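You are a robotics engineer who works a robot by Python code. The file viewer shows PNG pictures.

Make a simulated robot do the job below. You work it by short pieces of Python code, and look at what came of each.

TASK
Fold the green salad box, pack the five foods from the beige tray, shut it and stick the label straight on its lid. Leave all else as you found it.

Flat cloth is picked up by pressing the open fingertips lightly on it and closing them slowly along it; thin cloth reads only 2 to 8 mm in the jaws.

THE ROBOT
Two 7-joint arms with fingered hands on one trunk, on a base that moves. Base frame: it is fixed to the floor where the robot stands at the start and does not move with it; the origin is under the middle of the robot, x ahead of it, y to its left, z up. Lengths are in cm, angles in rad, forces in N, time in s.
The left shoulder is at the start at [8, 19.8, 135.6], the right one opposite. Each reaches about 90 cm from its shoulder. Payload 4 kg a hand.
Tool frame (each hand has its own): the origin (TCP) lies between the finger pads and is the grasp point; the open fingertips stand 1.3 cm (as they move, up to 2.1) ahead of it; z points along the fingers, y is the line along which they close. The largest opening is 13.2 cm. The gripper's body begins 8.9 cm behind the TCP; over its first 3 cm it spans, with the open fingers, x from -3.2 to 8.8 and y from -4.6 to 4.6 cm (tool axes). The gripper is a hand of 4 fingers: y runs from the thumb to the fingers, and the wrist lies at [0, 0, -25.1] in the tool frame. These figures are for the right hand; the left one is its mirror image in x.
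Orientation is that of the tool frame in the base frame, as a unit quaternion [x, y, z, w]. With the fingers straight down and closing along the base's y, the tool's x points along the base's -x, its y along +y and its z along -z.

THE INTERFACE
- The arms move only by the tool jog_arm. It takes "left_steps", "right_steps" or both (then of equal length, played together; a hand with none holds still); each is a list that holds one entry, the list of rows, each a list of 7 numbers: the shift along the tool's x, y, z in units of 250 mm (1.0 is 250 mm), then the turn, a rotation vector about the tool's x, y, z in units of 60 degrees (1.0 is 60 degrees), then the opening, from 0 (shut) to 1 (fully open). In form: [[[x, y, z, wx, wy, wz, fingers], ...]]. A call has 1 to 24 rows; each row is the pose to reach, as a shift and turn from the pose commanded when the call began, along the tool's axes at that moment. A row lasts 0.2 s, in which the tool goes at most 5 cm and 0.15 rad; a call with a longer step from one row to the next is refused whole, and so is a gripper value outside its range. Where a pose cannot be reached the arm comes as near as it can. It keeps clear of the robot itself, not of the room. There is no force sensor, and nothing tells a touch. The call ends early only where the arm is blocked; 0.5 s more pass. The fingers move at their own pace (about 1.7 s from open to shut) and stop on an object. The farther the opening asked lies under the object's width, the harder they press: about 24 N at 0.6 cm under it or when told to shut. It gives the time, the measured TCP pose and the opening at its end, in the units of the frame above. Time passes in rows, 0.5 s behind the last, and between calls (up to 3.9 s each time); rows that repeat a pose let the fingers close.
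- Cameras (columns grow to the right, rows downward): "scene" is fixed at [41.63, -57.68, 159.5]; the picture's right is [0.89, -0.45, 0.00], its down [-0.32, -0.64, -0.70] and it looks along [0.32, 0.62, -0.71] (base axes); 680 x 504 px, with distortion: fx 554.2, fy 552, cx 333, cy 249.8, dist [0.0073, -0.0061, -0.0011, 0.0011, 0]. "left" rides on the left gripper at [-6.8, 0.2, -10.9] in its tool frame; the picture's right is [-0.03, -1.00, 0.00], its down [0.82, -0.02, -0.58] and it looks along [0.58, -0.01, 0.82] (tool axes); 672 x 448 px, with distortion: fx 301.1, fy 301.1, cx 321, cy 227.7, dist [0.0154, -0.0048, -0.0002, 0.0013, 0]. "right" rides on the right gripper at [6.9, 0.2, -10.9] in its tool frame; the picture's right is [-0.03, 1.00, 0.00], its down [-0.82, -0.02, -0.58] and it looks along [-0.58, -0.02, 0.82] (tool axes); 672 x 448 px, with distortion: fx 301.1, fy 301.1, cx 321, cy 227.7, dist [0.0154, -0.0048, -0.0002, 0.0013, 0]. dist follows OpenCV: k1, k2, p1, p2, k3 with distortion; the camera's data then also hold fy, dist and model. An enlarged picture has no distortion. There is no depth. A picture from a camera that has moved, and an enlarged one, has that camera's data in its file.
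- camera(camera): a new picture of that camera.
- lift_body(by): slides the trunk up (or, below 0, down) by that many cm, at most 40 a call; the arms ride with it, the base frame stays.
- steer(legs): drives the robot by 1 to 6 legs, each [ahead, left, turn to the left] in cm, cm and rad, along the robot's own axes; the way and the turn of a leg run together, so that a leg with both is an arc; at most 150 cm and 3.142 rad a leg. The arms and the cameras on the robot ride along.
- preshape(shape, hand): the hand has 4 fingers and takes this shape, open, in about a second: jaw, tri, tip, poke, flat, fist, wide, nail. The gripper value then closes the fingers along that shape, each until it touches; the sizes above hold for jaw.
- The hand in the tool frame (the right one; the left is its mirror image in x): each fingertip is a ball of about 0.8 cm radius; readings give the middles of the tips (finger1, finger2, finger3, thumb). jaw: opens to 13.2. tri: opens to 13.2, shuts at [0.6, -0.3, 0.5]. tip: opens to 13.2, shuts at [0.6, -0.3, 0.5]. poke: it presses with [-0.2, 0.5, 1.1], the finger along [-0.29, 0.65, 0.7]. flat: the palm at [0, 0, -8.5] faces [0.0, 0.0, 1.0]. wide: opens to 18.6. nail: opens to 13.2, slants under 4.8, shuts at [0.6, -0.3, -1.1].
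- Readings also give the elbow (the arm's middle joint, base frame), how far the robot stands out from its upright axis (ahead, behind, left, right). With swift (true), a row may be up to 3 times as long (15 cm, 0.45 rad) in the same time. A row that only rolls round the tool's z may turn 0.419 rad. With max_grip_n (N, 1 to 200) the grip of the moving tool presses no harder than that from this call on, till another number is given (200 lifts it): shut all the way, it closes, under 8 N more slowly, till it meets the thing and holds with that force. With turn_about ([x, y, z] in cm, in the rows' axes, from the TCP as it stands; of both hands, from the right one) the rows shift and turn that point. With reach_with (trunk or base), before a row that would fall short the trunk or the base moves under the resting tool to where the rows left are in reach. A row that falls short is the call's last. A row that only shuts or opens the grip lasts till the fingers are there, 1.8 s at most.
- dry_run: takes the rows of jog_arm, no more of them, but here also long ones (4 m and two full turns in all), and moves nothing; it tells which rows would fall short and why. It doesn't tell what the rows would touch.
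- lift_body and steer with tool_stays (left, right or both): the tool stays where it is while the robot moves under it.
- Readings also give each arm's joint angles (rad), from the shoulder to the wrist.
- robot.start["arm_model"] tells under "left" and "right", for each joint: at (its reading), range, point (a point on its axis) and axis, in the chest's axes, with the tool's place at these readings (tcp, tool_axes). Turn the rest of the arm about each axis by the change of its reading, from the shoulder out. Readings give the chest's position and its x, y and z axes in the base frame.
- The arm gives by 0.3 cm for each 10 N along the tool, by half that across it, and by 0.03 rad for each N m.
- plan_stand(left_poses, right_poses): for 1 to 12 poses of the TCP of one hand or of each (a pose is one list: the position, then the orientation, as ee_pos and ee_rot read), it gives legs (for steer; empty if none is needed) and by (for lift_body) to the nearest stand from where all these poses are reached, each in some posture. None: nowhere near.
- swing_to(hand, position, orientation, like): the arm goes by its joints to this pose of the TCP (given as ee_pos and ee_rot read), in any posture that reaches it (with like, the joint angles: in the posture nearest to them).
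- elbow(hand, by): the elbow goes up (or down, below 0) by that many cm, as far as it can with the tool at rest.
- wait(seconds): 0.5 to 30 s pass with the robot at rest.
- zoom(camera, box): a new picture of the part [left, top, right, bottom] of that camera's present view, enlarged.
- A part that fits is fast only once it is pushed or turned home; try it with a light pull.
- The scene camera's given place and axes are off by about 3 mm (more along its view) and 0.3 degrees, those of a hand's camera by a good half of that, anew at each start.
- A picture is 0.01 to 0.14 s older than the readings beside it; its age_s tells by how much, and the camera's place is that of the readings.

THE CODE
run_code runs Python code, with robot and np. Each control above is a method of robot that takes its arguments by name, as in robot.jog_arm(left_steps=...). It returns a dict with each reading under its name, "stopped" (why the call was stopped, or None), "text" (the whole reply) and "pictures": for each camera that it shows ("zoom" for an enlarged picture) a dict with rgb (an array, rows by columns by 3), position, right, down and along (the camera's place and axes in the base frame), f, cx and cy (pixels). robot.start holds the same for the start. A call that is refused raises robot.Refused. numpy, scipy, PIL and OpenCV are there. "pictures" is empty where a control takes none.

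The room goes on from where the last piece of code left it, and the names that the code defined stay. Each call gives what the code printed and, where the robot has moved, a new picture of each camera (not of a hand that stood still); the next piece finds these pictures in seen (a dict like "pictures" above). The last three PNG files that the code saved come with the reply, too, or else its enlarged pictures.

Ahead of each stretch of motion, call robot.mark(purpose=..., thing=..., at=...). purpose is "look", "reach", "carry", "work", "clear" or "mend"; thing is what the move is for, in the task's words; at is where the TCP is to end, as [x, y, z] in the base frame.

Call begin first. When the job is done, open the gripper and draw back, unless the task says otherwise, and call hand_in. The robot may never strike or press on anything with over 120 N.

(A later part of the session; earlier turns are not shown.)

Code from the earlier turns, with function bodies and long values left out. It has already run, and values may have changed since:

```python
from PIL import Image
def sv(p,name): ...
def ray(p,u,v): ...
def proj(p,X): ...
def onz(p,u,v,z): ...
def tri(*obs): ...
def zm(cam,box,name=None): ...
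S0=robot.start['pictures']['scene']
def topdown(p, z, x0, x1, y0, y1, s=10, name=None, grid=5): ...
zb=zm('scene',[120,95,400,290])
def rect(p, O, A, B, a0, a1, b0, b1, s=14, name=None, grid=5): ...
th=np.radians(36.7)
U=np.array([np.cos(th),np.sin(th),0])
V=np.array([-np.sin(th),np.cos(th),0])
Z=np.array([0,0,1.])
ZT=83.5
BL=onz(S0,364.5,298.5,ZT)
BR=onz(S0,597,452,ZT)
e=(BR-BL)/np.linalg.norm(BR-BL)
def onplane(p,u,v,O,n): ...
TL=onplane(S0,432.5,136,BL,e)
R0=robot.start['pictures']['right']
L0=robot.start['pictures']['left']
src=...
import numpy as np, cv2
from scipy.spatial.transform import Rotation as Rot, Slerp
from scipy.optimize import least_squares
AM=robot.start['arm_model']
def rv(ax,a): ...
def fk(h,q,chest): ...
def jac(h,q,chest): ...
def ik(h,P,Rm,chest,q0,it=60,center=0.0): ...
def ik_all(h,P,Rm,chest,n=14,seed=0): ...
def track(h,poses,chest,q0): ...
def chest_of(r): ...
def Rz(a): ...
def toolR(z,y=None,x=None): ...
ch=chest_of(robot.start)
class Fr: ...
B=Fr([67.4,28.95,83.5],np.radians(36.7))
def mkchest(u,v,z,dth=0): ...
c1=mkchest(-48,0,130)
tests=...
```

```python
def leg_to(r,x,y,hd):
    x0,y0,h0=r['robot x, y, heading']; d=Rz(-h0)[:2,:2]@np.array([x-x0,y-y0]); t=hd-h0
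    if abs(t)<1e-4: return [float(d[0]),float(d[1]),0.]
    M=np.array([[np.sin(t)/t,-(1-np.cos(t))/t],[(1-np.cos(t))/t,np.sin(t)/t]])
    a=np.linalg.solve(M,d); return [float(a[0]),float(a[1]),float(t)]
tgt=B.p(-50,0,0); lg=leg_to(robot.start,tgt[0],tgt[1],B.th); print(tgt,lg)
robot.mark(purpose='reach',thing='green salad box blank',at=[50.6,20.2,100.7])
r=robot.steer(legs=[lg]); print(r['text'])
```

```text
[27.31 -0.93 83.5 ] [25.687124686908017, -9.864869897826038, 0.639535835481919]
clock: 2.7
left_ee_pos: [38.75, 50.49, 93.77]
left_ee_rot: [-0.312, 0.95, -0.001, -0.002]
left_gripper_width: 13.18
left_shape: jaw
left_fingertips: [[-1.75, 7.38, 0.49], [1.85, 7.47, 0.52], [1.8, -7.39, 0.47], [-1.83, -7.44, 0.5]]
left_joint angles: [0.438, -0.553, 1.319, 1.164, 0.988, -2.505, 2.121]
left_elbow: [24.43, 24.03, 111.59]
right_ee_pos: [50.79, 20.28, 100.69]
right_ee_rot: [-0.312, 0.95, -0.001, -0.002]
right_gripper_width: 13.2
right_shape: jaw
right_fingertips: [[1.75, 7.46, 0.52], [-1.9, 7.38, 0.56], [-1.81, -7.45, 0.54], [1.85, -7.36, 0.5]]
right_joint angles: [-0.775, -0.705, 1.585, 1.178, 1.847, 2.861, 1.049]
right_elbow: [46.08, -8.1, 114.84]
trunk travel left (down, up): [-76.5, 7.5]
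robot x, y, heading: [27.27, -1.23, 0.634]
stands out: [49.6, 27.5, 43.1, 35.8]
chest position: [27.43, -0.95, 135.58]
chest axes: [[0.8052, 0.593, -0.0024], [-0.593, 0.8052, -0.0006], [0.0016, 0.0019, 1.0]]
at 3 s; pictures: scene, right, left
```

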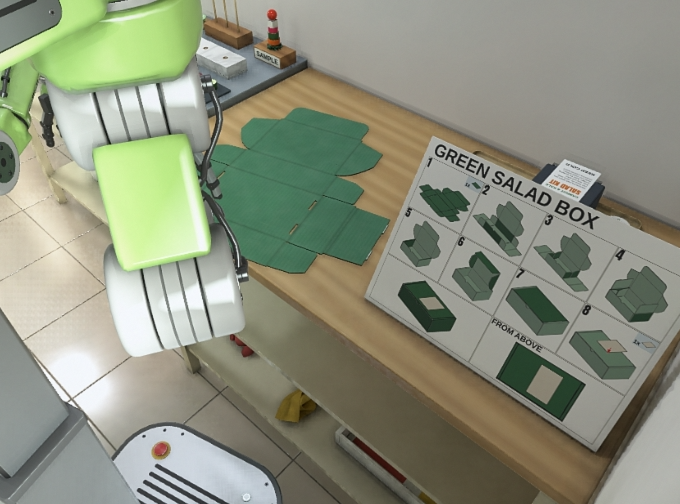

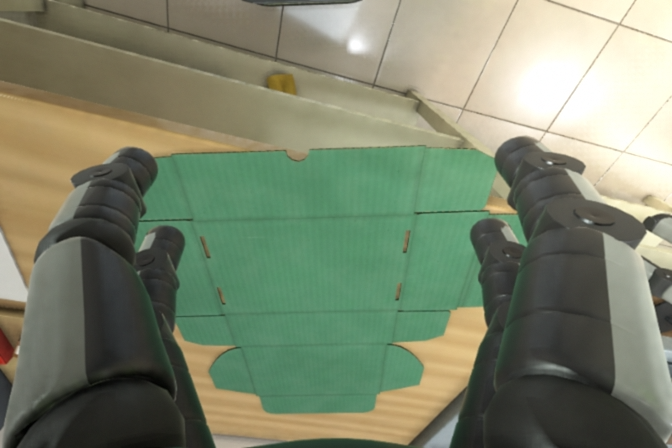

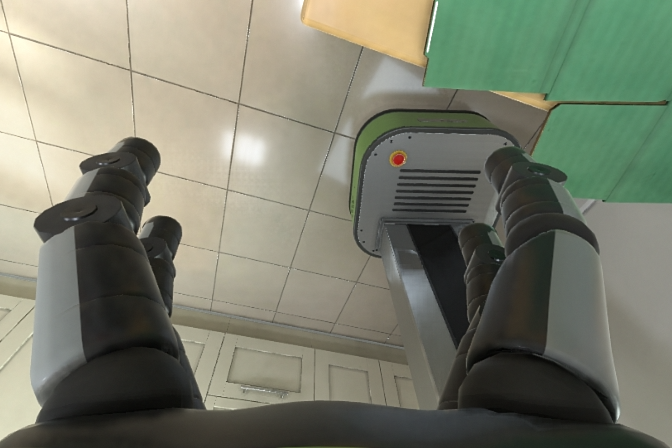

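```python
src2=r'''
TH=0.3
def _arc(c,r,a0,a1,n=5): return [(c[0]+r*np.cos(a),c[1]+r*np.sin(a)) for a in np.radians(np.linspace(a0,a1,n))]
# name: (parent, hinge point(u,v), outward dir, polygon)
PAN={}
PAN['base']=(None,None,None,[(-7.65,-12.07),(7.65,-12.07),(7.65,12.07),(-7.65,12.07)])
PAN['front']=('base',(-7.65,0),(-1,0),[(-7.65,-11.83),(-7.65,11.83),(-15.1,11.83),(-15.1,1.0),(-14.4,0.8),(-14.1,0),(-14.4,-0.8),(-15.1,-1.0),(-15.1,-11.83)])
PAN['back']=('base',(7.65,0),(1,0),[(7.65,-11.83),(7.65,11.83),(15.1,11.83),(15.1,-11.83)])
PAN['lid']=('back',(15.1,0),(1,0),[(15.1,-11.0),(15.1,11.0),(30.05,11.0),(30.05,-11.0)])
PAN['tuck']=('lid',(30.05,0),(1,0),[(30.05,-10.5),(30.05,10.5)]+_arc((34.9,8.5),2,90,0)+_arc((34.9,-8.5),2,0,-90))
for s,n in ((1,'L'),(-1,'R')):
    f=lambda pl:[(a,s*b) for a,b in pl]
    PAN['earF'+n]=('front',(0,s*11.83),(0,s),f([(-7.95,11.83),(-7.95,18.6),(-8.4,19.05),(-13.4,19.05),(-14.6,16.5),(-14.9,11.83)]))
    PAN['earB'+n]=('back',(0,s*11.83),(0,s),f([(7.95,11.83),(7.95,18.6),(8.4,19.05),(13.4,19.05),(14.6,16.5),(14.9,11.83)]))
    PAN['side'+n]=('base',(0,s*12.07),(0,s),f([(-7.75,12.07),(7.75,12.07),(7.75,19.7),(-7.75,19.7)]))
    PAN['top'+n]=('side'+n,(0,s*19.7),(0,s),f([(-7.35,19.7),(7.35,19.7),(7.35,20.32),(-7.35,20.32)]))
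    PAN['in'+n]=('top'+n,(0,s*20.32),(0,s),f([(-7.35,20.32),(7.35,20.32),(7.1,27.67),(5.45,27.67),(5.3,28.0),(2.75,28.0),(2.6,27.67),(-2.6,27.67),(-2.75,28.0),(-5.3,28.0),(-5.45,27.67),(-7.1,27.67)]))
    PAN['wing'+n]=('lid',(0,s*11.0),(0,s),f([(15.3,11.0),(15.6,12.2),(16.4,13.6),(17.7,14.9),(19.5,16.3),(21.6,17.6),(27.1,17.6),(29.3,11.0)]))
def panT(n,A):
    par,hp,od,_=PAN[n]
    if par is None: return np.eye(3),np.zeros(3)
    R,t=panT(par,A); ax=np.cross([od[0],od[1],0],[0,0,1.]); Ri=rv(ax,np.radians(A.get(n,0))); p=np.array([hp[0],hp[1],TH/2])
    return R@Ri, t+R@(p-Ri@p)
def panpt(n,A,u,v,w=TH/2):
    R,t=panT(n,A); return R@np.array([u,v,w])+t
def panpoly(n,A,w=TH):
    R,t=panT(n,A); return np.array([R@np.array([a,b,w])+t for a,b in PAN[n][3]])
SLOTS=[[(a*2.5,s*11.25),(a*5.6,s*11.25),(a*5.6,s*11.65),(a*2.5,s*11.65)] for a in (1,-1) for s in (1,-1)]
def drawpl(im,p,P,col,k=1,closed=True):
    P=np.array(P,float)
    if closed: P=np.vstack([P,P[:1]])
    Q=np.vstack([np.linspace(a,b,12) for a,b in zip(P[:-1],P[1:])])
    dep=(Q-np.array(p['position']))@np.array(p['along'])
    dist=np.linalg.norm(Q-np.array(p['position']),axis=1)
    uv=(proj(p,Q)+0.5)*k-0.5; ok=dep>0.4*dist
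    for i in range(len(Q)-1):
        if ok[i] and ok[i+1]: cv2.line(im,tuple(int(x) for x in np.round(uv[i]*8)),tuple(int(x) for x in np.round(uv[i+1]*8)),col,1,cv2.LINE_AA,3)
def overlay(p,F,A,name=None,k=2,only=None,w=TH,extra=()):
    im=cv2.resize(np.asarray(p['rgb']).astype('uint8'),None,fx=k,fy=k,interpolation=cv2.INTER_CUBIC)
    for n in PAN:
        if only is None or n in only: drawpl(im,p,F.p(panpoly(n,A,w)),(255,60,60),k)
    for s in SLOTS: drawpl(im,p,F.p(np.array([(a,b,TH) for a,b in s])),(255,255,0),k)
    for e in extra: drawpl(im,p,e,(0,255,255),k,closed=False)
    if name: Image.fromarray(im).save(name)
    return im
'''
open('box.py','w').write(src2); exec(src2)
R1=seen['right'];L1=seen['left']
zr1=zm('right',[140,130,520,420]); zl1=zm('left',[400,0,672,215])
overlay(zr1,B,{},'a.png'); overlay(zl1,B,{},'b.png')
zt=zm('right',[0,270,120,440],'c.png')
```

```text
at 3 s; pictures: a.png, b.png, c.png
```

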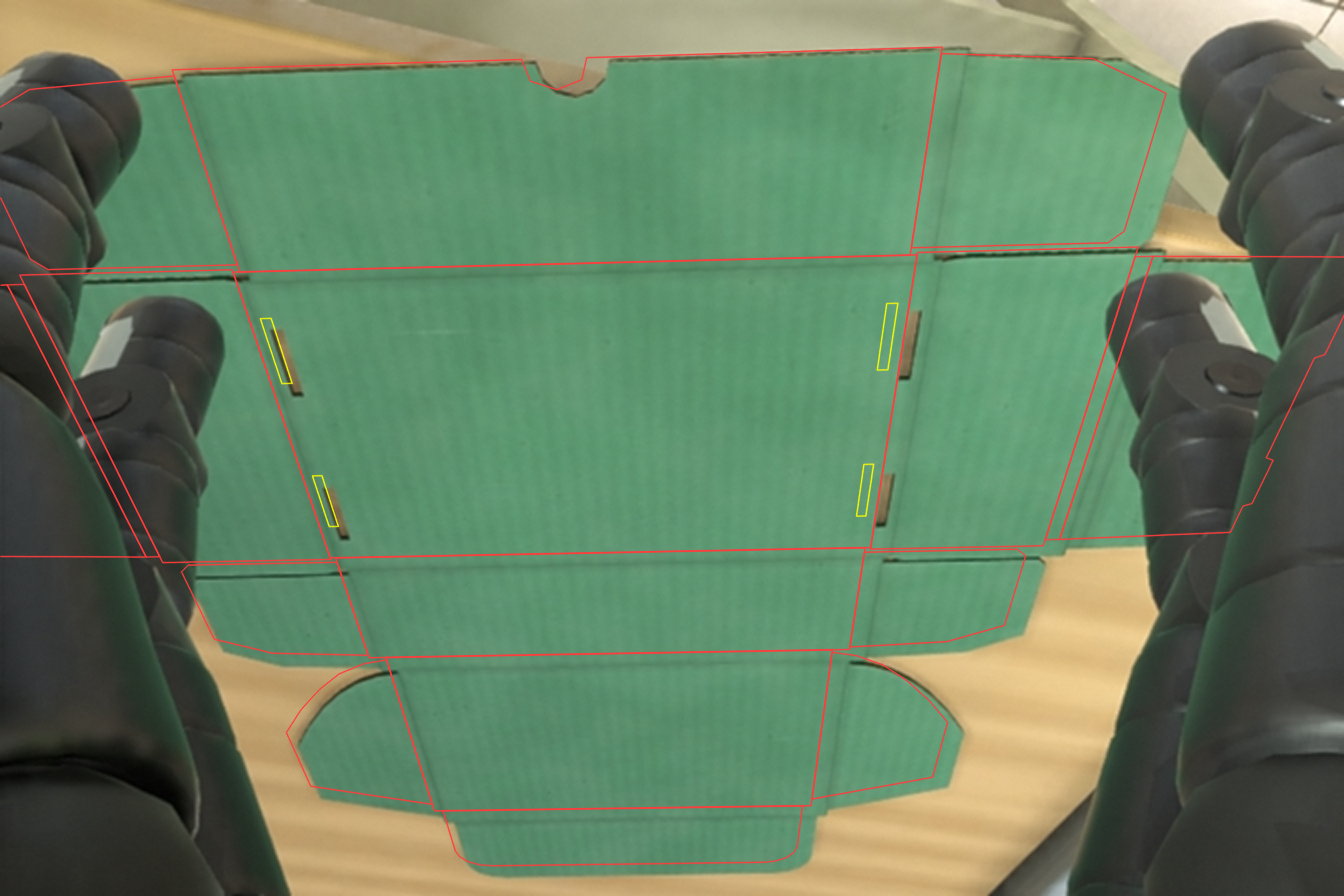

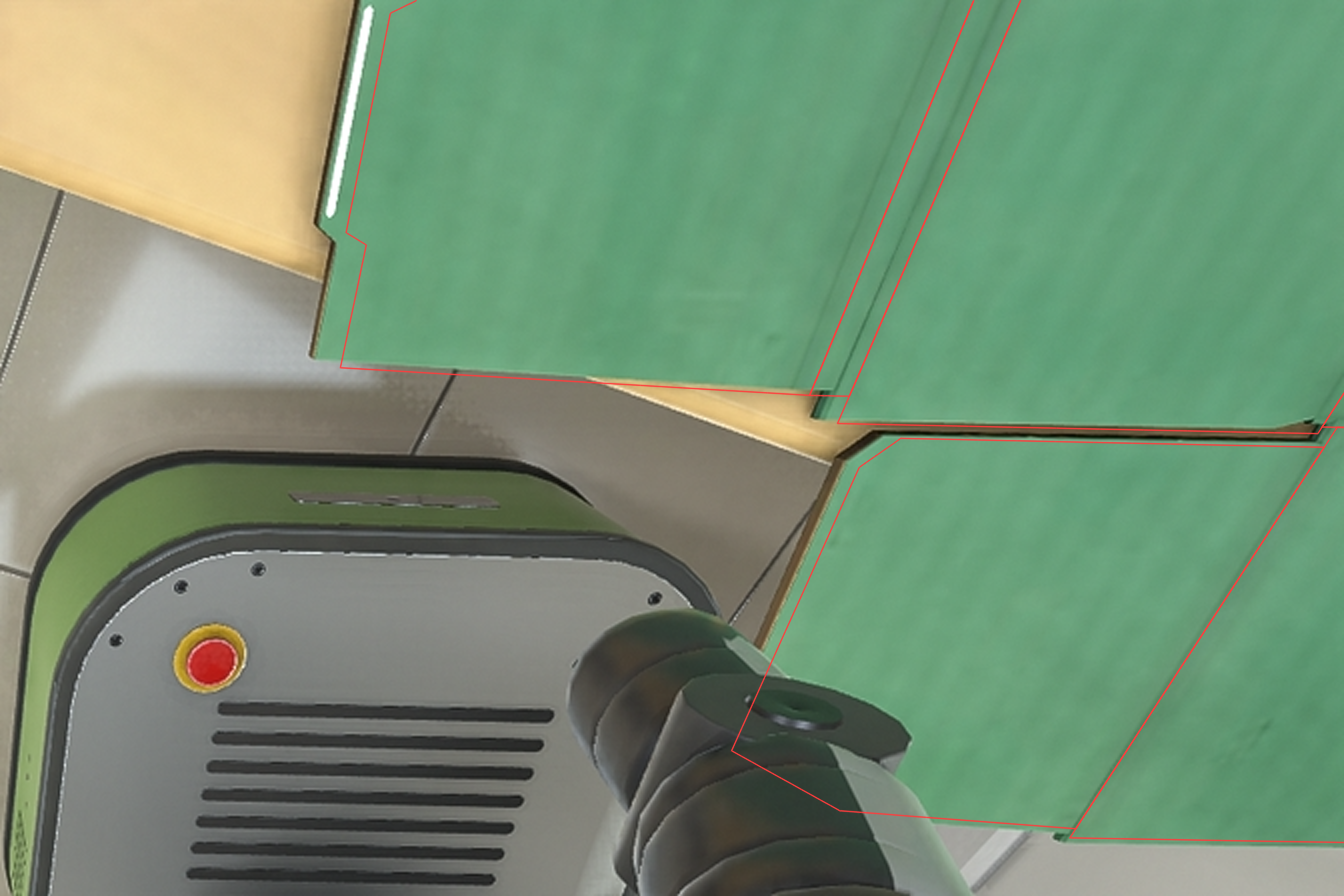

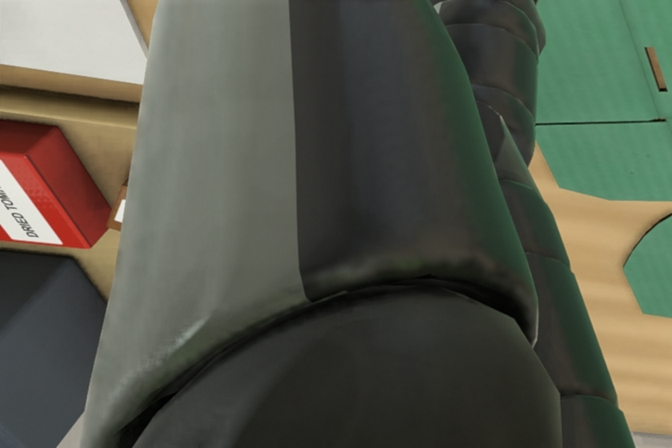

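```python
obs=[(zr1,(-15.1,11.83),(968,52)),(zr1,(-4.05,11.45),(910,345)),(zr1,(4.05,11.45),(885,500)),(zr1,(-4.05,-11.45),(287,362)),(zr1,(4.05,-11.45),(336,510)),(zr1,(-15.1,0),(572,65)),(zr1,(27.1,17.6),(949,787)),(zr1,(27.1,-17.6),(320,797)),(zr1,(13.4,19.05),(1026,634)),
(zl1,(-7.1,27.67),(317,357)),(zl1,(-7.75,19.7),(822,418)),(zl1,(-15.1,11.83),(1063,840)),(zl1,(-8.4,19.05),(842,460))]
def res(x,sc=None):
    F=Fr(x[:3],x[3]); s=x[4] if sc is None else sc; o=[]
    for p,(a,b),uv in obs:
        P=F.p(a*s,b*s,TH); d=np.linalg.norm(P-p['position'])
        o+=list((proj(p,P)[0]-(np.array(uv)+.5)/2+.5)*d/p['f'])
    return np.array(o)
for sc in (None,1.0):
    s=least_squares(res,[67.4,28.95,83.5,B.th,1.0],args=(sc,)); print(s.x,np.degrees(s.x[3]),'%.4f'%s.x[4]); print(s.fun.reshape(-1,2).T)
```

```text
[67.16 29.58 83.98  0.64  1.  ] 36.82872739598292 1.0017
[[-0.06 -0.12 -0.12  0.11  0.09  0.03 -0.14  0.05 -0.24 -0.19 -0.09 -0.08 -0.04]
 [ 0.13  0.1   0.05  0.05  0.14  0.1  -0.01 -0.03  0.08  0.14  0.06  0.1   0.12]]
[67.13 29.58 84.    0.64  1.  ] 36.79711527947416 1.0000
[[-0.04 -0.11 -0.11  0.14  0.11  0.05 -0.15  0.06 -0.25 -0.16 -0.07 -0.07 -0.01]
 [ 0.14  0.11  0.05  0.04  0.12  0.11 -0.02 -0.06  0.07  0.14  0.07  0.11  0.13]]
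at 3 s; pictures: none, as the robot has not moved
```

```python
B=Fr([67.15,29.58,83.95],np.radians(36.8))
src3=r'''
from scipy.ndimage import gaussian_filter1d
ST={'r':None}
CMD={}
WMAX={'left':13.2,'right':13.2}
def meas(h,r=None):
    r=r or ST['r']; return np.array(r[h+'_ee_pos'],float),Rot.from_quat(r[h+'_ee_rot']).as_matrix()
def sync(hs=('left','right'),r=None):
    if r is not None: ST['r']=r
    for h in hs:
        P,R=meas(h); w=CMD[h][2] if h in CMD else ST['r'][h+'_gripper_width']; CMD[h]=(P,R,w)
def ang(Ra,Rb): return np.linalg.norm(Rot.from_matrix(Ra.T@Rb).as_rotvec())
def plan(keys,v=3.5,w=0.135,vg=1.5,smooth=0.0,ease=True,start=None,nmin=1):
    """keys: {hand:[(P,R,open[,vmax]) ...]} equal lengths; None entries keep previous value"""
    hs=list(keys); n=len(keys[hs[0]]); K={}; vs=[v]*n
    for h in hs:
        cur=(start or CMD)[h]; K[h]=[cur]
        for i,k in enumerate(keys[h]):
            if k is None: k=(None,None,None)
            if len(k)>3: vs[i]=min(vs[i],k[3])
            cur=tuple(cur[j] if k[j] is None else (np.array(k[j],float) if j<2 else float(k[j])) for j in range(3)); K[h].append(cur)
    T=[0]
    for i in range(n):
        d=max(max(np.linalg.norm(K[h][i+1][0]-K[h][i][0])/vs[i],ang(K[h][i][1],K[h][i+1][1])/w,abs(K[h][i+1][2]-K[h][i][2])/vg) for h in hs)
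        T.append(T[-1]+max(d,1e-3))
    T=np.array(T); tot=T[-1]
    N=max(nmin,int(np.ceil(tot+(1.0 if ease and tot>2 else 0)-1e-6)))
    wts=np.ones(N)
    if ease and tot>2: wts[0]=0.5; wts[-1]=0.5
    ts=np.cumsum(wts)/wts.sum()*tot
    out={}
    dense=np.linspace(0,tot,400)
    for h in hs:
        Ps=np.array([k[0] for k in K[h]]); Pd=np.stack([np.interp(dense,T,Ps[:,j]) for j in range(3)],1)
        if smooth:
            pad=np.vstack([2*Pd[0]-Pd[:0:-1],Pd,2*Pd[-1]-Pd[-2::-1]]); Pd=gaussian_filter1d(pad,smooth/tot*399,axis=0)[399:799]
        sl=Slerp(T,Rot.from_matrix([k[1] for k in K[h]])); ws=[k[2] for k in K[h]]
        out[h]=[(np.array([np.interp(t,dense,Pd[:,j]) for j in range(3)]),sl(min(t,tot)).as_matrix(),float(np.interp(t,T,ws))) for t in ts]
    return out
def rows_of(h,path,c0):
    P0,R0,_=c0
    return [[float(x) for x in np.r_[R0.T@(P-P0)/25,Rot.from_matrix(R0.T@R).as_rotvec()/np.radians(60),np.clip(w/WMAX[h],0,1)]] for P,R,w in path]
def dry(pl):
    n=len(next(iter(pl.values()))); idx=list(range(n)) if n<=24 else [int(round(x)) for x in np.linspace(0,n-1,24)]
    r=robot.dry_run(**{h+'_steps':[rows_of(h,[pl[h][i] for i in idx],CMD[h])] for h in pl}); return r['text']
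def sim(pl,every=3,q0=None,chest=None):
    ch=chest or chest_of(ST['r']); res={}
    for h in pl:
        tr=track(h,[(p[0],p[1]) for p in pl[h]],ch,(q0 or {}).get(h,ST['r'][h+'_joint angles']))
        print(h,len(tr),'rows; max err %.2f cm %.3f rad'%(max(t[1] for t in tr),max(t[2] for t in tr)))
        if every:
            for i in sorted(set(list(range(0,len(tr),every))+[len(tr)-1])): print('  ',i,tr[i][0],'%.2f'%tr[i][1],'elbow',B.inv(fk(h,tr[i][0],ch)[2][3]).round(0))
        res[h]=tr[-1][0]
    return res
def report(hs=('left','right')):
    r=ST['r']
    for h in hs:
        P,R=meas(h); c=CMD[h]
        print(h,'box',B.inv(P),'meas-cmd',(P-c[0])@B.R,'rot',np.degrees(Rot.from_matrix(R@c[1].T).as_rotvec()@B.R),'w',r[h+'_gripper_width'],'q',np.array(r[h+'_joint angles']))
    print('t',r['clock'],'chest',r['chest position'],'stopped',r['stopped'])
def run(pl,hold=0,**kw):
    pl={h:list(p)+[p[-1]]*hold for h,p in pl.items()}
    n=len(next(iter(pl.values()))); nc=int(np.ceil(n/24)); cuts=[int(round(x)) for x in np.linspace(0,n,nc+1)]
    for a,b in zip(cuts[:-1],cuts[1:]):
        r=robot.jog_arm(**{h+'_steps':[rows_of(h,pl[h][a:b],CMD[h])] for h in pl},**kw); ST['r']=r
        for h in pl: CMD[h]=pl[h][b-1]
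        if r['stopped']:
            print('STOPPED',r['text']); break
    extra=[l for l in r['text'].split('\n') if not any(l.startswith(k) for k in ('clock','left_','right_','trunk travel','robot x','stands out','chest '))]
    if extra: print(extra)
    report(); return r
def K(u,v,z,R=None,w=None,vmax=None):
    k=(B.p(u,v,z),R,w); return k if vmax is None else k+(vmax,)
'''
open('mot.py','w').write(src3); exec(src3)
sync(r=r)
Rhold=B.r([0.68,0.1,-0.72],x=[0,-1,0])
Rw0=B.r([0.45,-0.55,-0.70],y=[0,0,-1])
pl=plan({'left':[K(5,26,12,None,None),K(16.5,19.5,7,Rw0,4.0)],'right':[None,K(-1,-3,5,Rhold,0)]})
pl=plan({'left':[K(16.5,19.5,8,Rw0,4.0)],'right':[K(-1,-3,5,Rhold,0)]})
sim(pl); print(dry(pl))
```

```text
left 14 rows; max err 0.00 cm 0.000 rad
   0 [ 0.44 -0.53  1.33  1.11  1.   -2.48  2.14] 0.00 elbow [-37.  21.  28.]
   3 [ 0.41 -0.36  1.32  0.88  1.08 -2.32  2.25] 0.00 elbow [-33.  23.  29.]
   6 [ 0.39 -0.19  1.23  0.73  1.12 -2.11  2.3 ] 0.00 elbow [-30.  24.  30.]
   9 [ 0.36 -0.03  1.1   0.61  1.16 -1.86  2.32] 0.00 elbow [-27.  24.  30.]
   12 [ 0.31  0.13  0.92  0.52  1.2  -1.58  2.29] 0.00 elbow [-24.  25.  30.]
   13 [ 0.3   0.16  0.89  0.51  1.2  -1.53  2.29] 0.00 elbow [-24.  24.  30.]
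right 14 rows; max err 0.00 cm 0.000 rad
   0 [-0.78 -0.69  1.56  1.17  1.87  2.8   1.04] 0.00 elbow [-39. -17.  31.]
   3 [-0.8  -0.63  1.41  1.23  1.94  2.49  0.9 ] 0.00 elbow [-39. -17.  29.]
   6 [-0.8  -0.62  1.23  1.33  2.04  2.13  0.76] 0.00 elbow [-41. -19.  26.]
   9 [-0.73 -0.64  1.06  1.43  2.2   1.72  0.59] 0.00 elbow [-42. -20.  24.]
   12 [-0.59 -0.63  0.9   1.46  2.43  1.26  0.33] 0.00 elbow [-44. -22.  23.]
   13 [-0.56 -0.62  0.87  1.46  2.49  1.19  0.26] 0.00 elbow [-44. -22.  23.]
every row is in reach
left fingertips at the last pose, as now bent (base frame): [[64.4, 57.8, 86.5], [63.5, 54.3, 86.5], [73.6, 51.8, 97.1], [74.4, 55.3, 97.1]]
right fingertips at the last pose, as now bent (base frame): [[65.1, 22.1, 83.6], [62.8, 24.8, 83.8], [71.3, 31.3, 94.0], [73.7, 28.5, 93.8]]
at 3 s; pictures: scene
```

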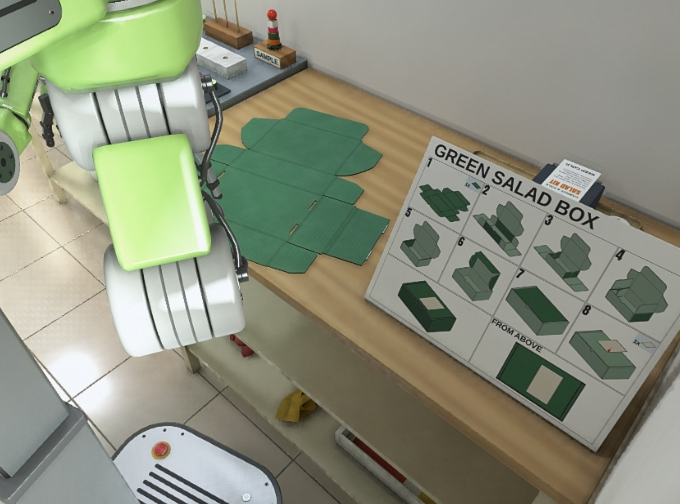

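```python
robot.mark(purpose='reach',thing='green salad box blank: base and lid wing',at=B.p(16.5,19.5,8).tolist())
r=robot.preshape(shape='nail',hand='left'); ST['r']=r; print(r['left_fingertips'],r['left_gripper_width'])
pl=plan({'left':[K(16.5,19.5,8,Rw0,4.3)],'right':[K(-1,-3,5,Rhold,0)]})
r=run(pl); print(r['left_fingertips'],r['right_fingertips'])
```

```text
[[-1.75, 7.38, 0.49], [1.85, 7.47, 0.52], [1.8, -7.39, 0.47], [-1.83, -7.44, 0.5]] 13.18
["left joints allow a turn about the tool's z of: [5.411, -0.698]", "right joints allow a turn about the tool's z of: [2.793, -3.491]"]
left box [16.35 19.6   8.32] meas-cmd [-0.15  0.1   0.32] rot [ 0.15 -0.13 -0.01] w 4.11 q [ 0.3   0.16  0.83  0.61  1.21 -1.57  2.33]
right box [-1.05 -2.99  5.33] meas-cmd [-0.05  0.01  0.33] rot [-0.03 -0.16  0.08] w 0.0 q [-0.56 -0.68  0.98  1.39  2.49  1.16  0.28]
t 7.5 chest [27.3, -0.92, 135.43] stopped None
[[-1.85, 2.88, -1.07], [1.83, 2.95, -1.13], [1.8, -2.94, -1.18], [-1.88, -2.85, -1.08]] [[1.81, 0.49, 0.41], [-1.81, 0.49, 0.58], [-1.77, -0.48, 0.55], [1.84, -0.49, 0.45]]
at 8 s; pictures: scene, right, left
```

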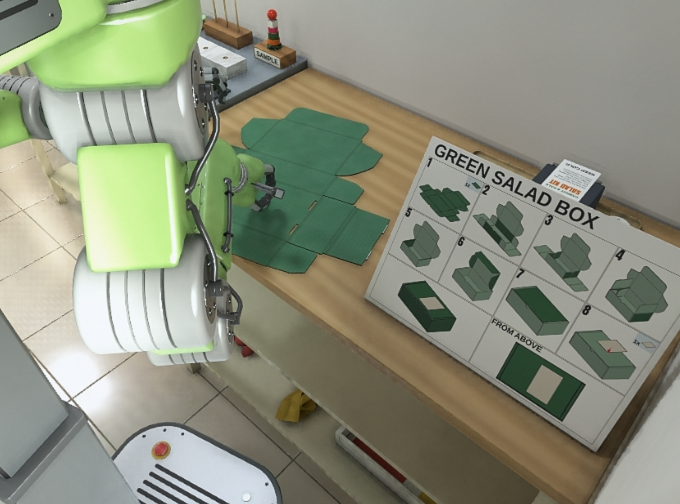

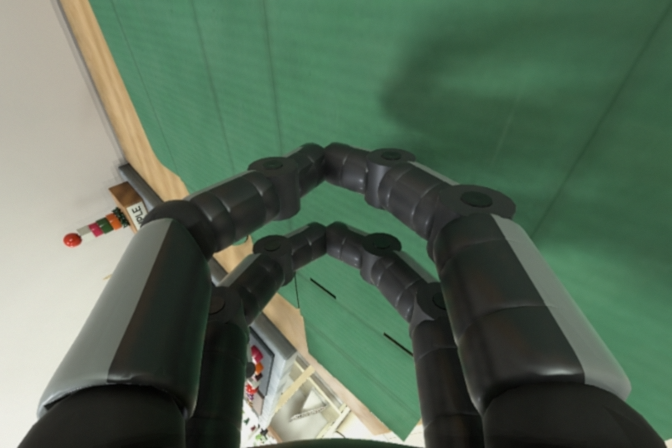

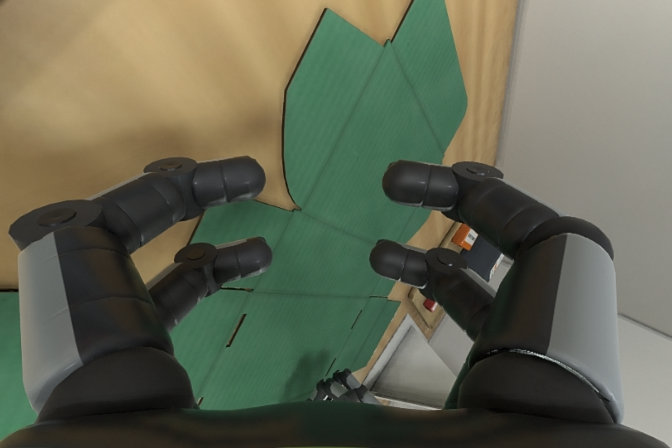

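```python
def tool_pt(h,p,u,v,x):
    P,R=meas(h); X=onplane(p,u,v,P+R[:,0]*x,R[:,0]); return R.T@(X-P)
zr=zm('right',[150,110,520,357],'a.png'); zl=zm('left',[0,110,330,330],'b.png')
for nm,(u,v),x in [('PIP+',(477,198),2.95),('DIP+',(392,156),2.7),('DIP-',(268,164),2.7),('far DIP+',(380,241),-0.9),('far DIP-',(272,244),-0.9),('far PIP+',(436,300),-0.65)]:
    print('R',nm,tool_pt('right',seen['right'],u,v,x))
for nm,(u,v),x in [('PIP+',(57,218),-2.95),('DIP+',(171,165),-2.7),('DIP-',(478,170),-2.7),('far DIP+',(196,252),0.9),('far DIP-',(447,257),0.9),('tip+',(243,177),-1.8),('tipend',(265,180),-1.8),('tip-',(404,182),-1.8)]:
    print('L',nm,tool_pt('left',seen['left'],u,v,x))
zm('left',[160,140,290,290],'c.png')
```

```text
R PIP+ [ 2.95  4.15 -4.1 ]
R DIP+ [ 2.7   2.7  -0.58]
R DIP- [ 2.7  -1.67 -1.02]
R far DIP+ [-0.9   2.54 -0.87]
R far DIP- [-0.9  -1.97 -0.93]
R far PIP+ [-0.65  3.75 -4.3 ]
L PIP+ [-2.95  6.01 -5.11]
L DIP+ [-2.7   4.96 -1.54]
L DIP- [-2.7  -5.28 -1.38]
L far DIP+ [ 0.9   4.86 -1.69]
L far DIP- [ 0.9 -5.1 -1.7]
L tip+ [-1.8   2.94 -0.46]
L tipend [-1.8   2.08 -0.67]
L tip- [-1.8  -3.13 -0.58]
at 8 s; pictures: a.png, b.png, c.png
```

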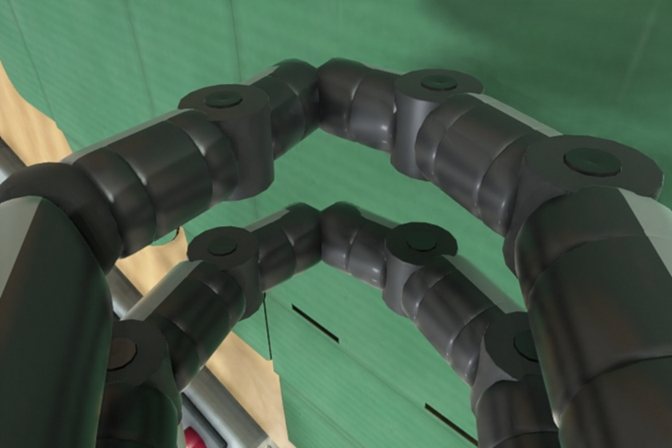

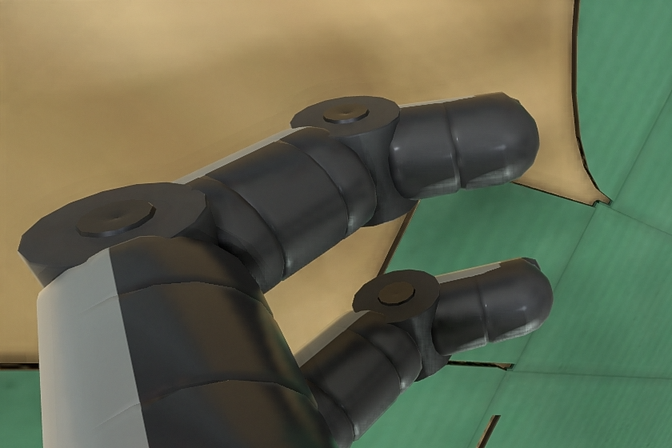

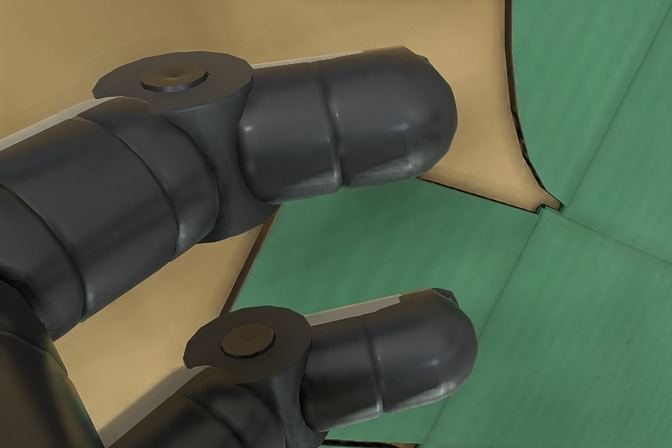

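```python
zm('left',[300,355,390,415],'a.png'); zm('left',[225,225,285,290],'b.png'); zm('left',[380,200,530,350],'c.png')
```

```text
at 8 s; pictures: a.png, b.png, c.png
```

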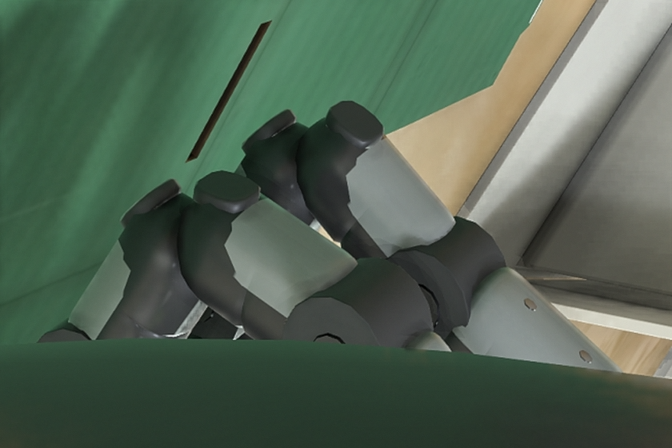

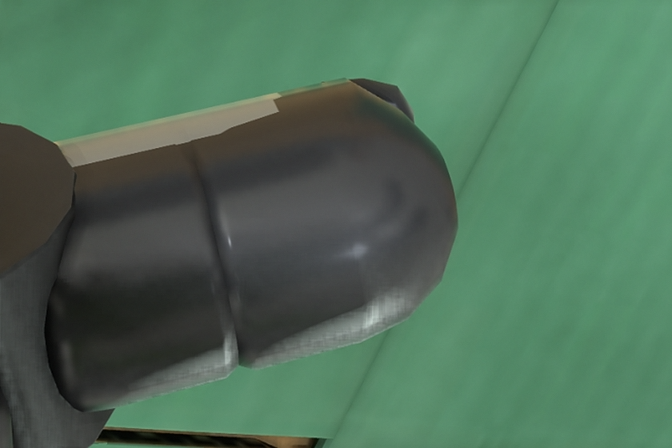

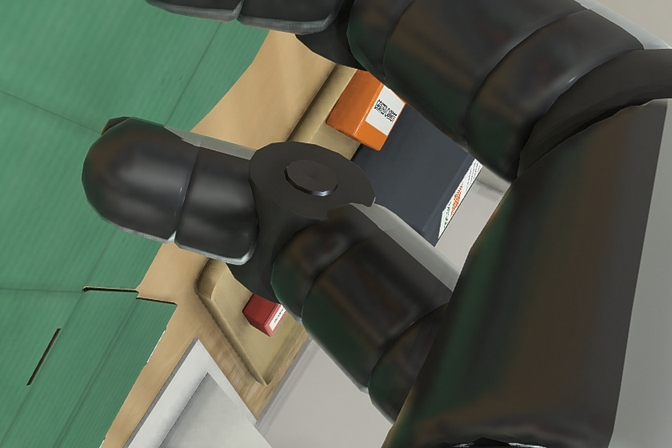

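```python
def tool_pt0(h,p,u,v,x,r):
    P,R=meas(h,r); X=onplane(p,u,v,P+R[:,0]*x,R[:,0]); return R.T@(X-P)
for nm,(u,v),x in [('PIP',(592,217),2.95),('DIP',(556,160),2.7),('DIP-',(97,173),2.7),('farDIP',(513,252),-0.9),('farDIP-',(148,258),-0.9),('tip',(518,160),1.8),('fartip',(492,238),-1.8),('fartip-',(163,243),-1.8)]:
    print(nm,tool_pt0('right',R0,u,v,x,robot.start))
src4=r'''
SHAPE={'left':'nail','right':'jaw'}
def finger_chain(w,shape):
    base=np.array([2.5,-9.6])
    if shape=='nail' and w<=4.8:
        tip=np.array([0.8+w/2,-1.1]); sl=np.radians(67)
    else:
        tip=np.array([0.8+w/2,0.5+0.75*np.sin(np.pi*w/13.2)]); sl=np.radians(np.interp(w,[0,13.2],[48,12]))
    dip=tip+2.3*np.array([np.sin(sl),-np.cos(sl)])
    L1,L2=5.6,3.6; d=dip-base; D=min(np.linalg.norm(d),L1+L2-1e-3); e=d/np.linalg.norm(d)
    a=(L1*L1-L2*L2+D*D)/(2*D); hh=np.sqrt(max(L1*L1-a*a,0)); pip=base+a*e+hh*np.array([e[1],-e[0]])
    return base,pip,dip,tip
def hand_spheres(h,w,shape=None):
    b,p,d,t=finger_chain(w,shape or SHAPE[h]); S=[];L=[]
    m=1 if h=='right' else -1
    for sx in (1,-1):
        for sy in (1,-1):
            for nm,(A,Bb,r0,r1,n) in dict(prox=(b,p,1.2,1.15,5),mid=(p,d,1.1,0.95,4),dist=(d,t,0.95,0.8,3)).items():
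                for s in np.linspace(0,1,n):
                    c=A+(Bb-A)*s; S.append([1.8*sx,c[0]*sy,c[1],r0+(r1-r0)*s]); L.append(('tip' if (nm=='dist' and s==1) else nm)+('+' if sy>0 else '-'))
    for z in (-11,-14):
        for x in (-1.4,1.4):
            for y in (-2.5,0,2.5): S.append([x,y,z,2.2]); L.append('palm')
    for x in (5.2,7.3):
        for y in (-0.9,1.1): S.append([m*x,y,-11.2,1.8]); L.append('cam')
    S+= [[0,0,-17,4.6],[0,0,-21,5.2],[0,0,-25.1,6.5]]; L+=['wrist']*3
    return np.array(S),L
def hand_world(h,c,shape=None):
    S,L=hand_spheres(h,c[2],shape); return c[0]+S[:,:3]@c[1].T,S[:,3],L
def lowest(h,c,shape=None):
    X,r,L=hand_world(h,c,shape); z=X[:,2]-r; i=z.argmin(); return z[i]-B.o[2],L[i]
def poly_dist(X,poly):
    n=np.cross(poly[1]-poly[0],poly[2]-poly[0]); n/=np.linalg.norm(n); e1=(poly[1]-poly[0]); e1/=np.linalg.norm(e1); e2=np.cross(n,e1)
    P2=np.stack([(poly-poly[0])@e1,(poly-poly[0])@e2],1).astype('float32'); out=[]
    for x in X:
        q=x-poly[0]; s=cv2.pointPolygonTest(P2,(float(q@e1),float(q@e2)),True); out.append(np.hypot(q@n,max(-s,0)))
    return np.array(out)
def clear_box(h,c,A,F=None,shape=None,thr=0.6,skip=()):
    F=F or B; X,r,L=hand_world(h,c,shape); X=F.inv(X); o={}
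    for n in PAN:
        if n in skip: continue
        d=poly_dist(X,panpoly(n,A,TH/2))-r-TH/2; i=d.argmin()
        if d[i]<thr: o[n]=(round(float(d[i]),2),L[i])
    return o
def clear_hands(cl,cr):
    X,r,L=hand_world('left',cl); Y,s,M=hand_world('right',cr); D=np.linalg.norm(X[:,None]-Y[None],axis=2)-r[:,None]-s[None]
    i,j=np.unravel_index(D.argmin(),D.shape); return round(float(D[i,j]),1),L[i],M[j]
bBL=np.array([74.9,-3.9,83.95]); bE=np.array([0.365,-0.931,0]); bTL=np.array([89.0,1.6,110.3]); bBK=np.array([95.0,3.9,83.95])
BOARD=[np.array([bBL,bTL,bTL+42.3*bE,bBL+42.3*bE]),np.array([bBK,bTL,bTL+42.3*bE,bBK+42.3*bE]),np.array([bBL,bTL,bBK])]
def clear_board(h,c,shape=None):
    X,r,L=hand_world(h,c,shape); d=np.min([poly_dist(X,p) for p in BOARD],axis=0)-r; i=d.argmin(); return round(float(d[i]),1),L[i]
'''
open('hand.py','w').write(src4); exec(src4)
for w,s in ((0,'jaw'),(4.3,'nail'),(13.2,'jaw'),(5,'jaw')): print(w,s,finger_chain(w,s))
sync(r=ST['r'])
nrm=np.array([0.57,-0.82,0]); tl=np.radians(12)
Rn=B.r(nrm*np.sin(tl)-Z*np.cos(tl),y=-nrm)
tipm=np.array([0,2.92,-1.1])
def at_tool(Pbox,R,ptool): return B.p(Pbox)-R@np.array(ptool)
edge=np.array([19.65,16.3,0])
Pn=at_tool(edge-nrm*1.7+Z*0.9,Rn,tipm); print(B.inv(Pn),lowest('left',(Pn,Rn,4.3)),clear_box('left',(Pn,Rn,4.3),{}))
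Ph=B.p(0,-3,2.1); print(lowest('right',(Ph,Rhold,0)))
pl=plan({'left':[(Pn,Rn,4.3)],'right':[(Ph,Rhold,0)]}); sim(pl); print(dry(pl))
```

```text
PIP [ 2.95  5.75 -5.52]
DIP [ 2.7   7.31 -1.98]
DIP- [ 2.7  -6.96 -2.13]
farDIP [-0.9   7.18 -2.08]
farDIP- [-0.9  -6.69 -2.04]
tip [1.8  7.6  0.17]
fartip [-1.8   7.6  -0.04]
fartip- [-1.8  -7.32  0.06]
0 jaw (array([ 2.5, -9.6]), array([ 4.14, -4.25]), array([ 2.51, -1.04]), array([0.8, 0.5]))
4.3 nail (array([ 2.5, -9.6]), array([ 6.22, -5.41]), array([ 5.07, -2.  ]), array([ 2.95, -1.1 ]))
13.2 jaw (array([ 2.5, -9.6]), array([ 5.72, -5.02]), array([ 7.88, -1.75]), array([7.4, 0.5]))
5 jaw (array([ 2.5, -9.6]), array([ 4.27, -4.29]), array([ 4.6, -0.7]), array([3.3, 1.2]))
[20.44 15.16  0.43] (np.float64(0.09377071185839725), 'tip+') {}
(np.float64(0.04717836580876167), 'mid+')
left 6 rows; max err 0.51 cm 0.007 rad
   0 [ 0.27  0.2   0.82  0.57  1.15 -1.56  2.35] 0.00 elbow [-23.  24.  29.]
   3 [ 0.1   0.6   0.51  0.34  0.77 -1.49  2.47] 0.00 elbow [-16.  21.  33.]
   5 [ 0.01  1.1  -0.18  0.39  0.58 -1.41  2.52] 0.51 elbow [-12.  19.  36.]
right 6 rows; max err 0.00 cm 0.000 rad
   0 [-0.56 -0.67  0.97  1.39  2.49  1.16  0.28] 0.00 elbow [-44. -22.  23.]
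   3 [-0.55 -0.62  0.9   1.36  2.51  1.11  0.3 ] 0.00 elbow [-44. -21.  23.]
   5 [-0.54 -0.59  0.86  1.35  2.52  1.08  0.3 ] 0.00 elbow [-44. -21.  22.]
left hand would fall short: row 6 (row 6: the arm is stretched; short by 0.6 cm and 0.035 rad; the last pose is in reach with the trunk moved by -5.0 cm; with reach_with the robot looks for a place from which the rows are in reach)
left fingertips at the last pose, as now bent (base frame): [[72.2, 56.5, 84.7], [71.1, 53.1, 84.7], [76.5, 51.3, 86.0], [77.6, 54.7, 86.0]]
right fingertips at the last pose, as now bent (base frame): [[69.9, 25.7, 85.2], [67.6, 28.5, 85.4], [68.2, 28.9, 86.0], [70.5, 26.1, 85.8]]
at 8 s; pictures: scene
```

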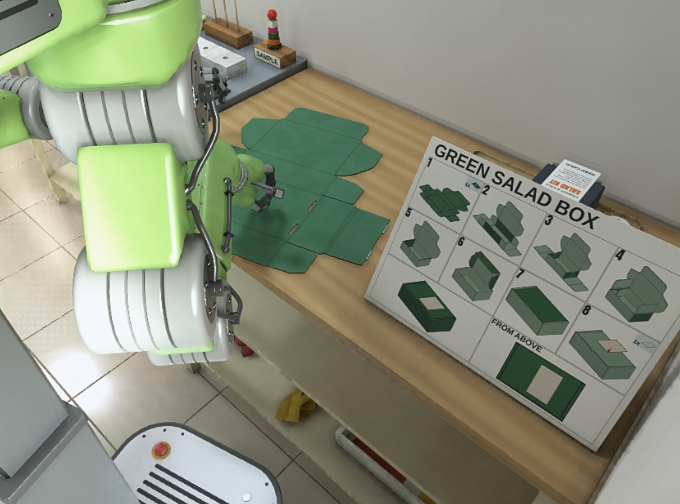

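```python
src4=src4.replace('[48,12]','[45,-9]'); exec(src4)
r=robot.lift_body(by=-8,tool_stays='both'); sync(r=r); report()
Pn1=at_tool(edge-nrm*1.7+Z*1.6,Rn,tipm)
pl=plan({'left':[(Pn1,Rn,4.3)],'right':[(B.p(0,-3,2.7),Rhold,0)]}); sim(pl,0)
r=run(pl); print(r['left_fingertips'],r['right_fingertips'])
overlay(seen['left'],B,{},'a.png',k=2)
```

```text
left box [16.38 19.56  8.33] meas-cmd [0. 0. 0.] rot [0. 0. 0.] w 4.18 q [ 0.3   0.14  0.93  0.72  1.26 -1.76  2.55]
right box [-1.03 -2.96  5.37] meas-cmd [0. 0. 0.] rot [0. 0. 0.] w 0.0 q [-0.56 -0.69  1.04  1.56  2.43  1.42  0.11]
t 9.4 chest [27.19, -1.09, 128.14] stopped None
left 6 rows; max err 0.00 cm 0.000 rad
right 6 rows; max err 0.00 cm 0.000 rad
["left joints allow a turn about the tool's z of: [5.76, -0.349]", "right joints allow a turn about the tool's z of: [2.967, -3.316]"]
left box [20.6  14.94  1.19] meas-cmd [ 0.16 -0.23  0.06] rot [-0.39 -0.21  0.06] w 4.23 q [ 0.01  0.82  0.41  0.29  0.69 -1.69  2.67]
right box [-0.04 -3.11  2.54] meas-cmd [-0.04 -0.11 -0.16] rot [-0.03 -0.16  0.08] w 0.0 q [-0.54 -0.64  0.98  1.5   2.47  1.33  0.14]
t 11.2 chest [27.22, -1.09, 128.14] stopped None
[[-1.85, 2.88, -1.07], [1.83, 2.95, -1.13], [1.8, -2.94, -1.18], [-1.88, -2.85, -1.08]] [[1.76, 0.43, 0.39], [-1.82, 0.45, 0.49], [-1.81, -0.53, 0.31], [1.84, -0.49, 0.45]]
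at 11 s; pictures: scene, right, left, a.png
```

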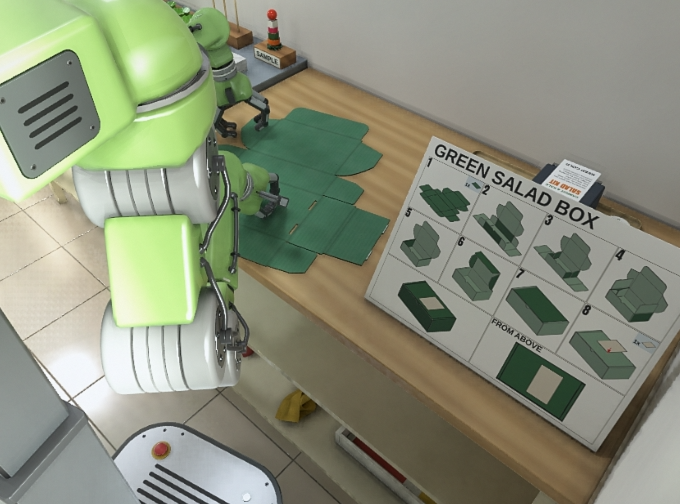

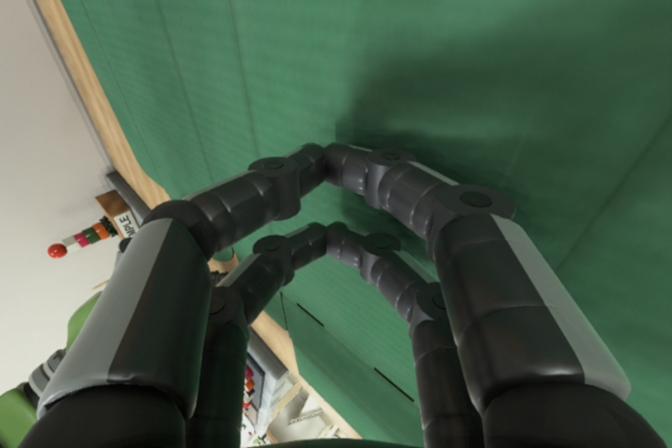

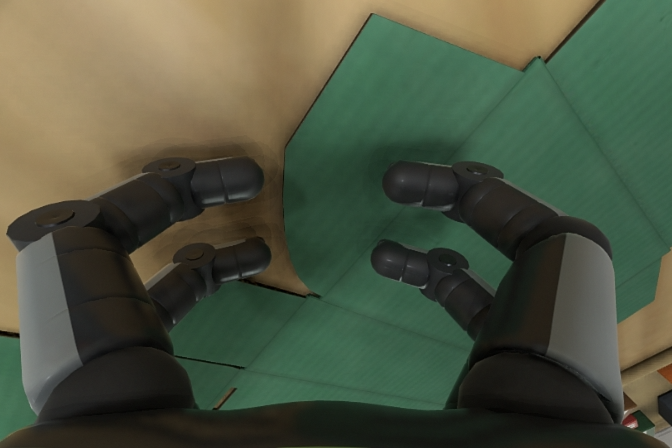

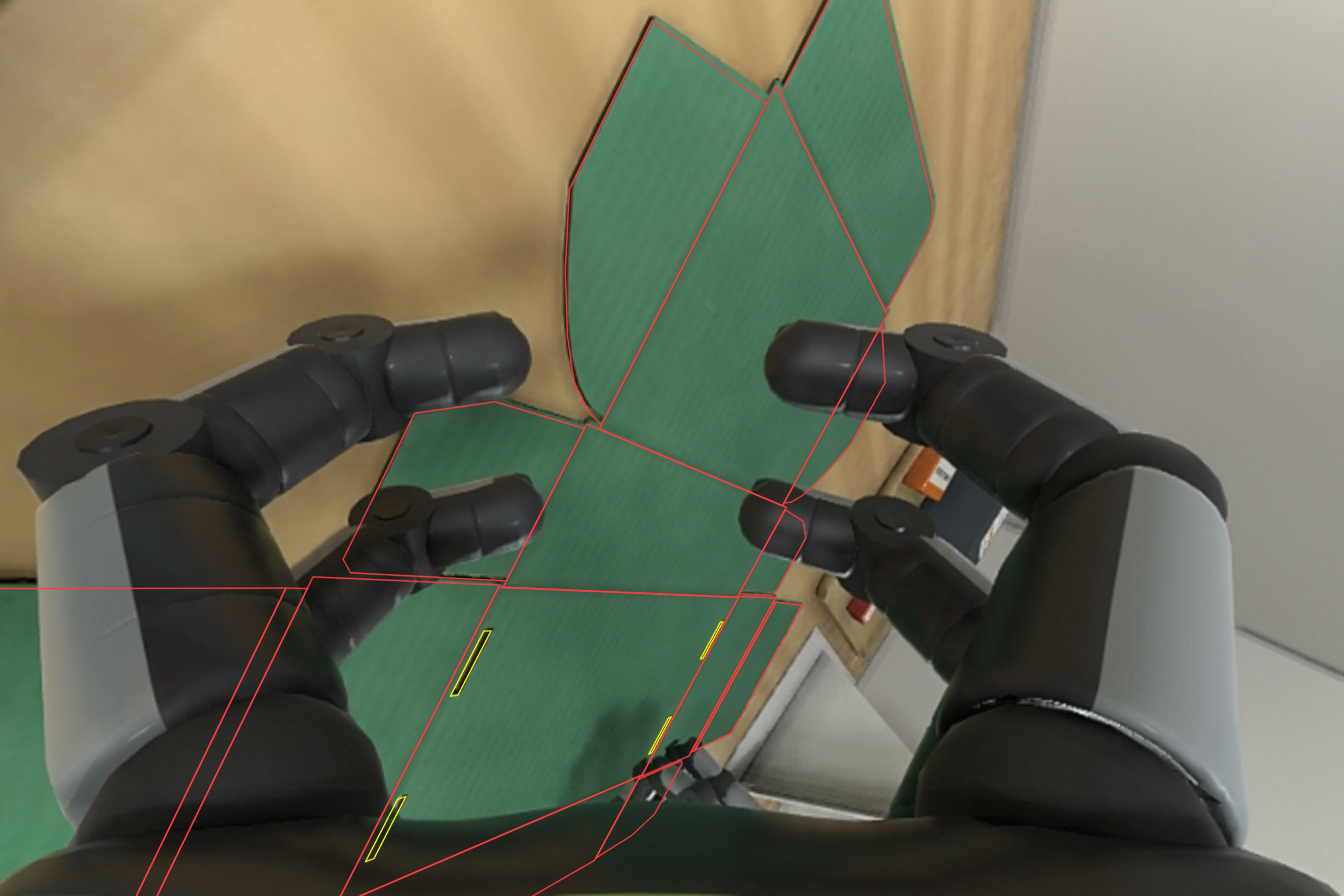

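```python
def rel(h,du=0,dv=0,dz=0,w=None,vmax=None,R=None):
    k=(CMD[h][0]+B.R@np.array([du,dv,dz]),R,w); return k if vmax is None else k+(vmax,)
robot.mark(purpose='reach',thing='green salad box blank: base and lid wing',at=(CMD['left'][0]-Z).tolist())
r=run(plan({'left':[rel('left',dz=-1.0,vmax=0.5)],'right':[rel('right',dz=-0.9)]})); print(r['left_fingertips'],r['right_fingertips'])
zm('left',[160,120,340,300],'a.png'); zm('scene',[200,80,290,160],'b.png')
```

```text
["left joints allow a turn about the tool's z of: [5.76, -0.349]", "right joints allow a turn about the tool's z of: [2.793, -3.316]"]
left box [20.54 15.    0.41] meas-cmd [ 0.09 -0.16  0.28] rot [-0.39 -0.32  0.07] w 4.24 q [ 0.01  0.84  0.38  0.29  0.68 -1.66  2.65]
right box [-0.   -3.07  2.14] meas-cmd [-0.   -0.07  0.34] rot [-0.17 -0.65  0.05] w 0.0 q [-0.54 -0.63  0.96  1.5   2.48  1.31  0.16]
t 12.0 chest [27.2, -1.05, 128.24] stopped None
[[-1.85, 2.88, -1.07], [1.83, 2.95, -1.13], [1.8, -2.94, -1.18], [-1.88, -2.85, -1.08]] [[1.76, 0.43, 0.39], [-1.82, 0.45, 0.49], [-1.81, -0.53, 0.31], [1.77, -0.54, 0.49]]
at 12 s; pictures: scene, right, left, a.png, b.png
```

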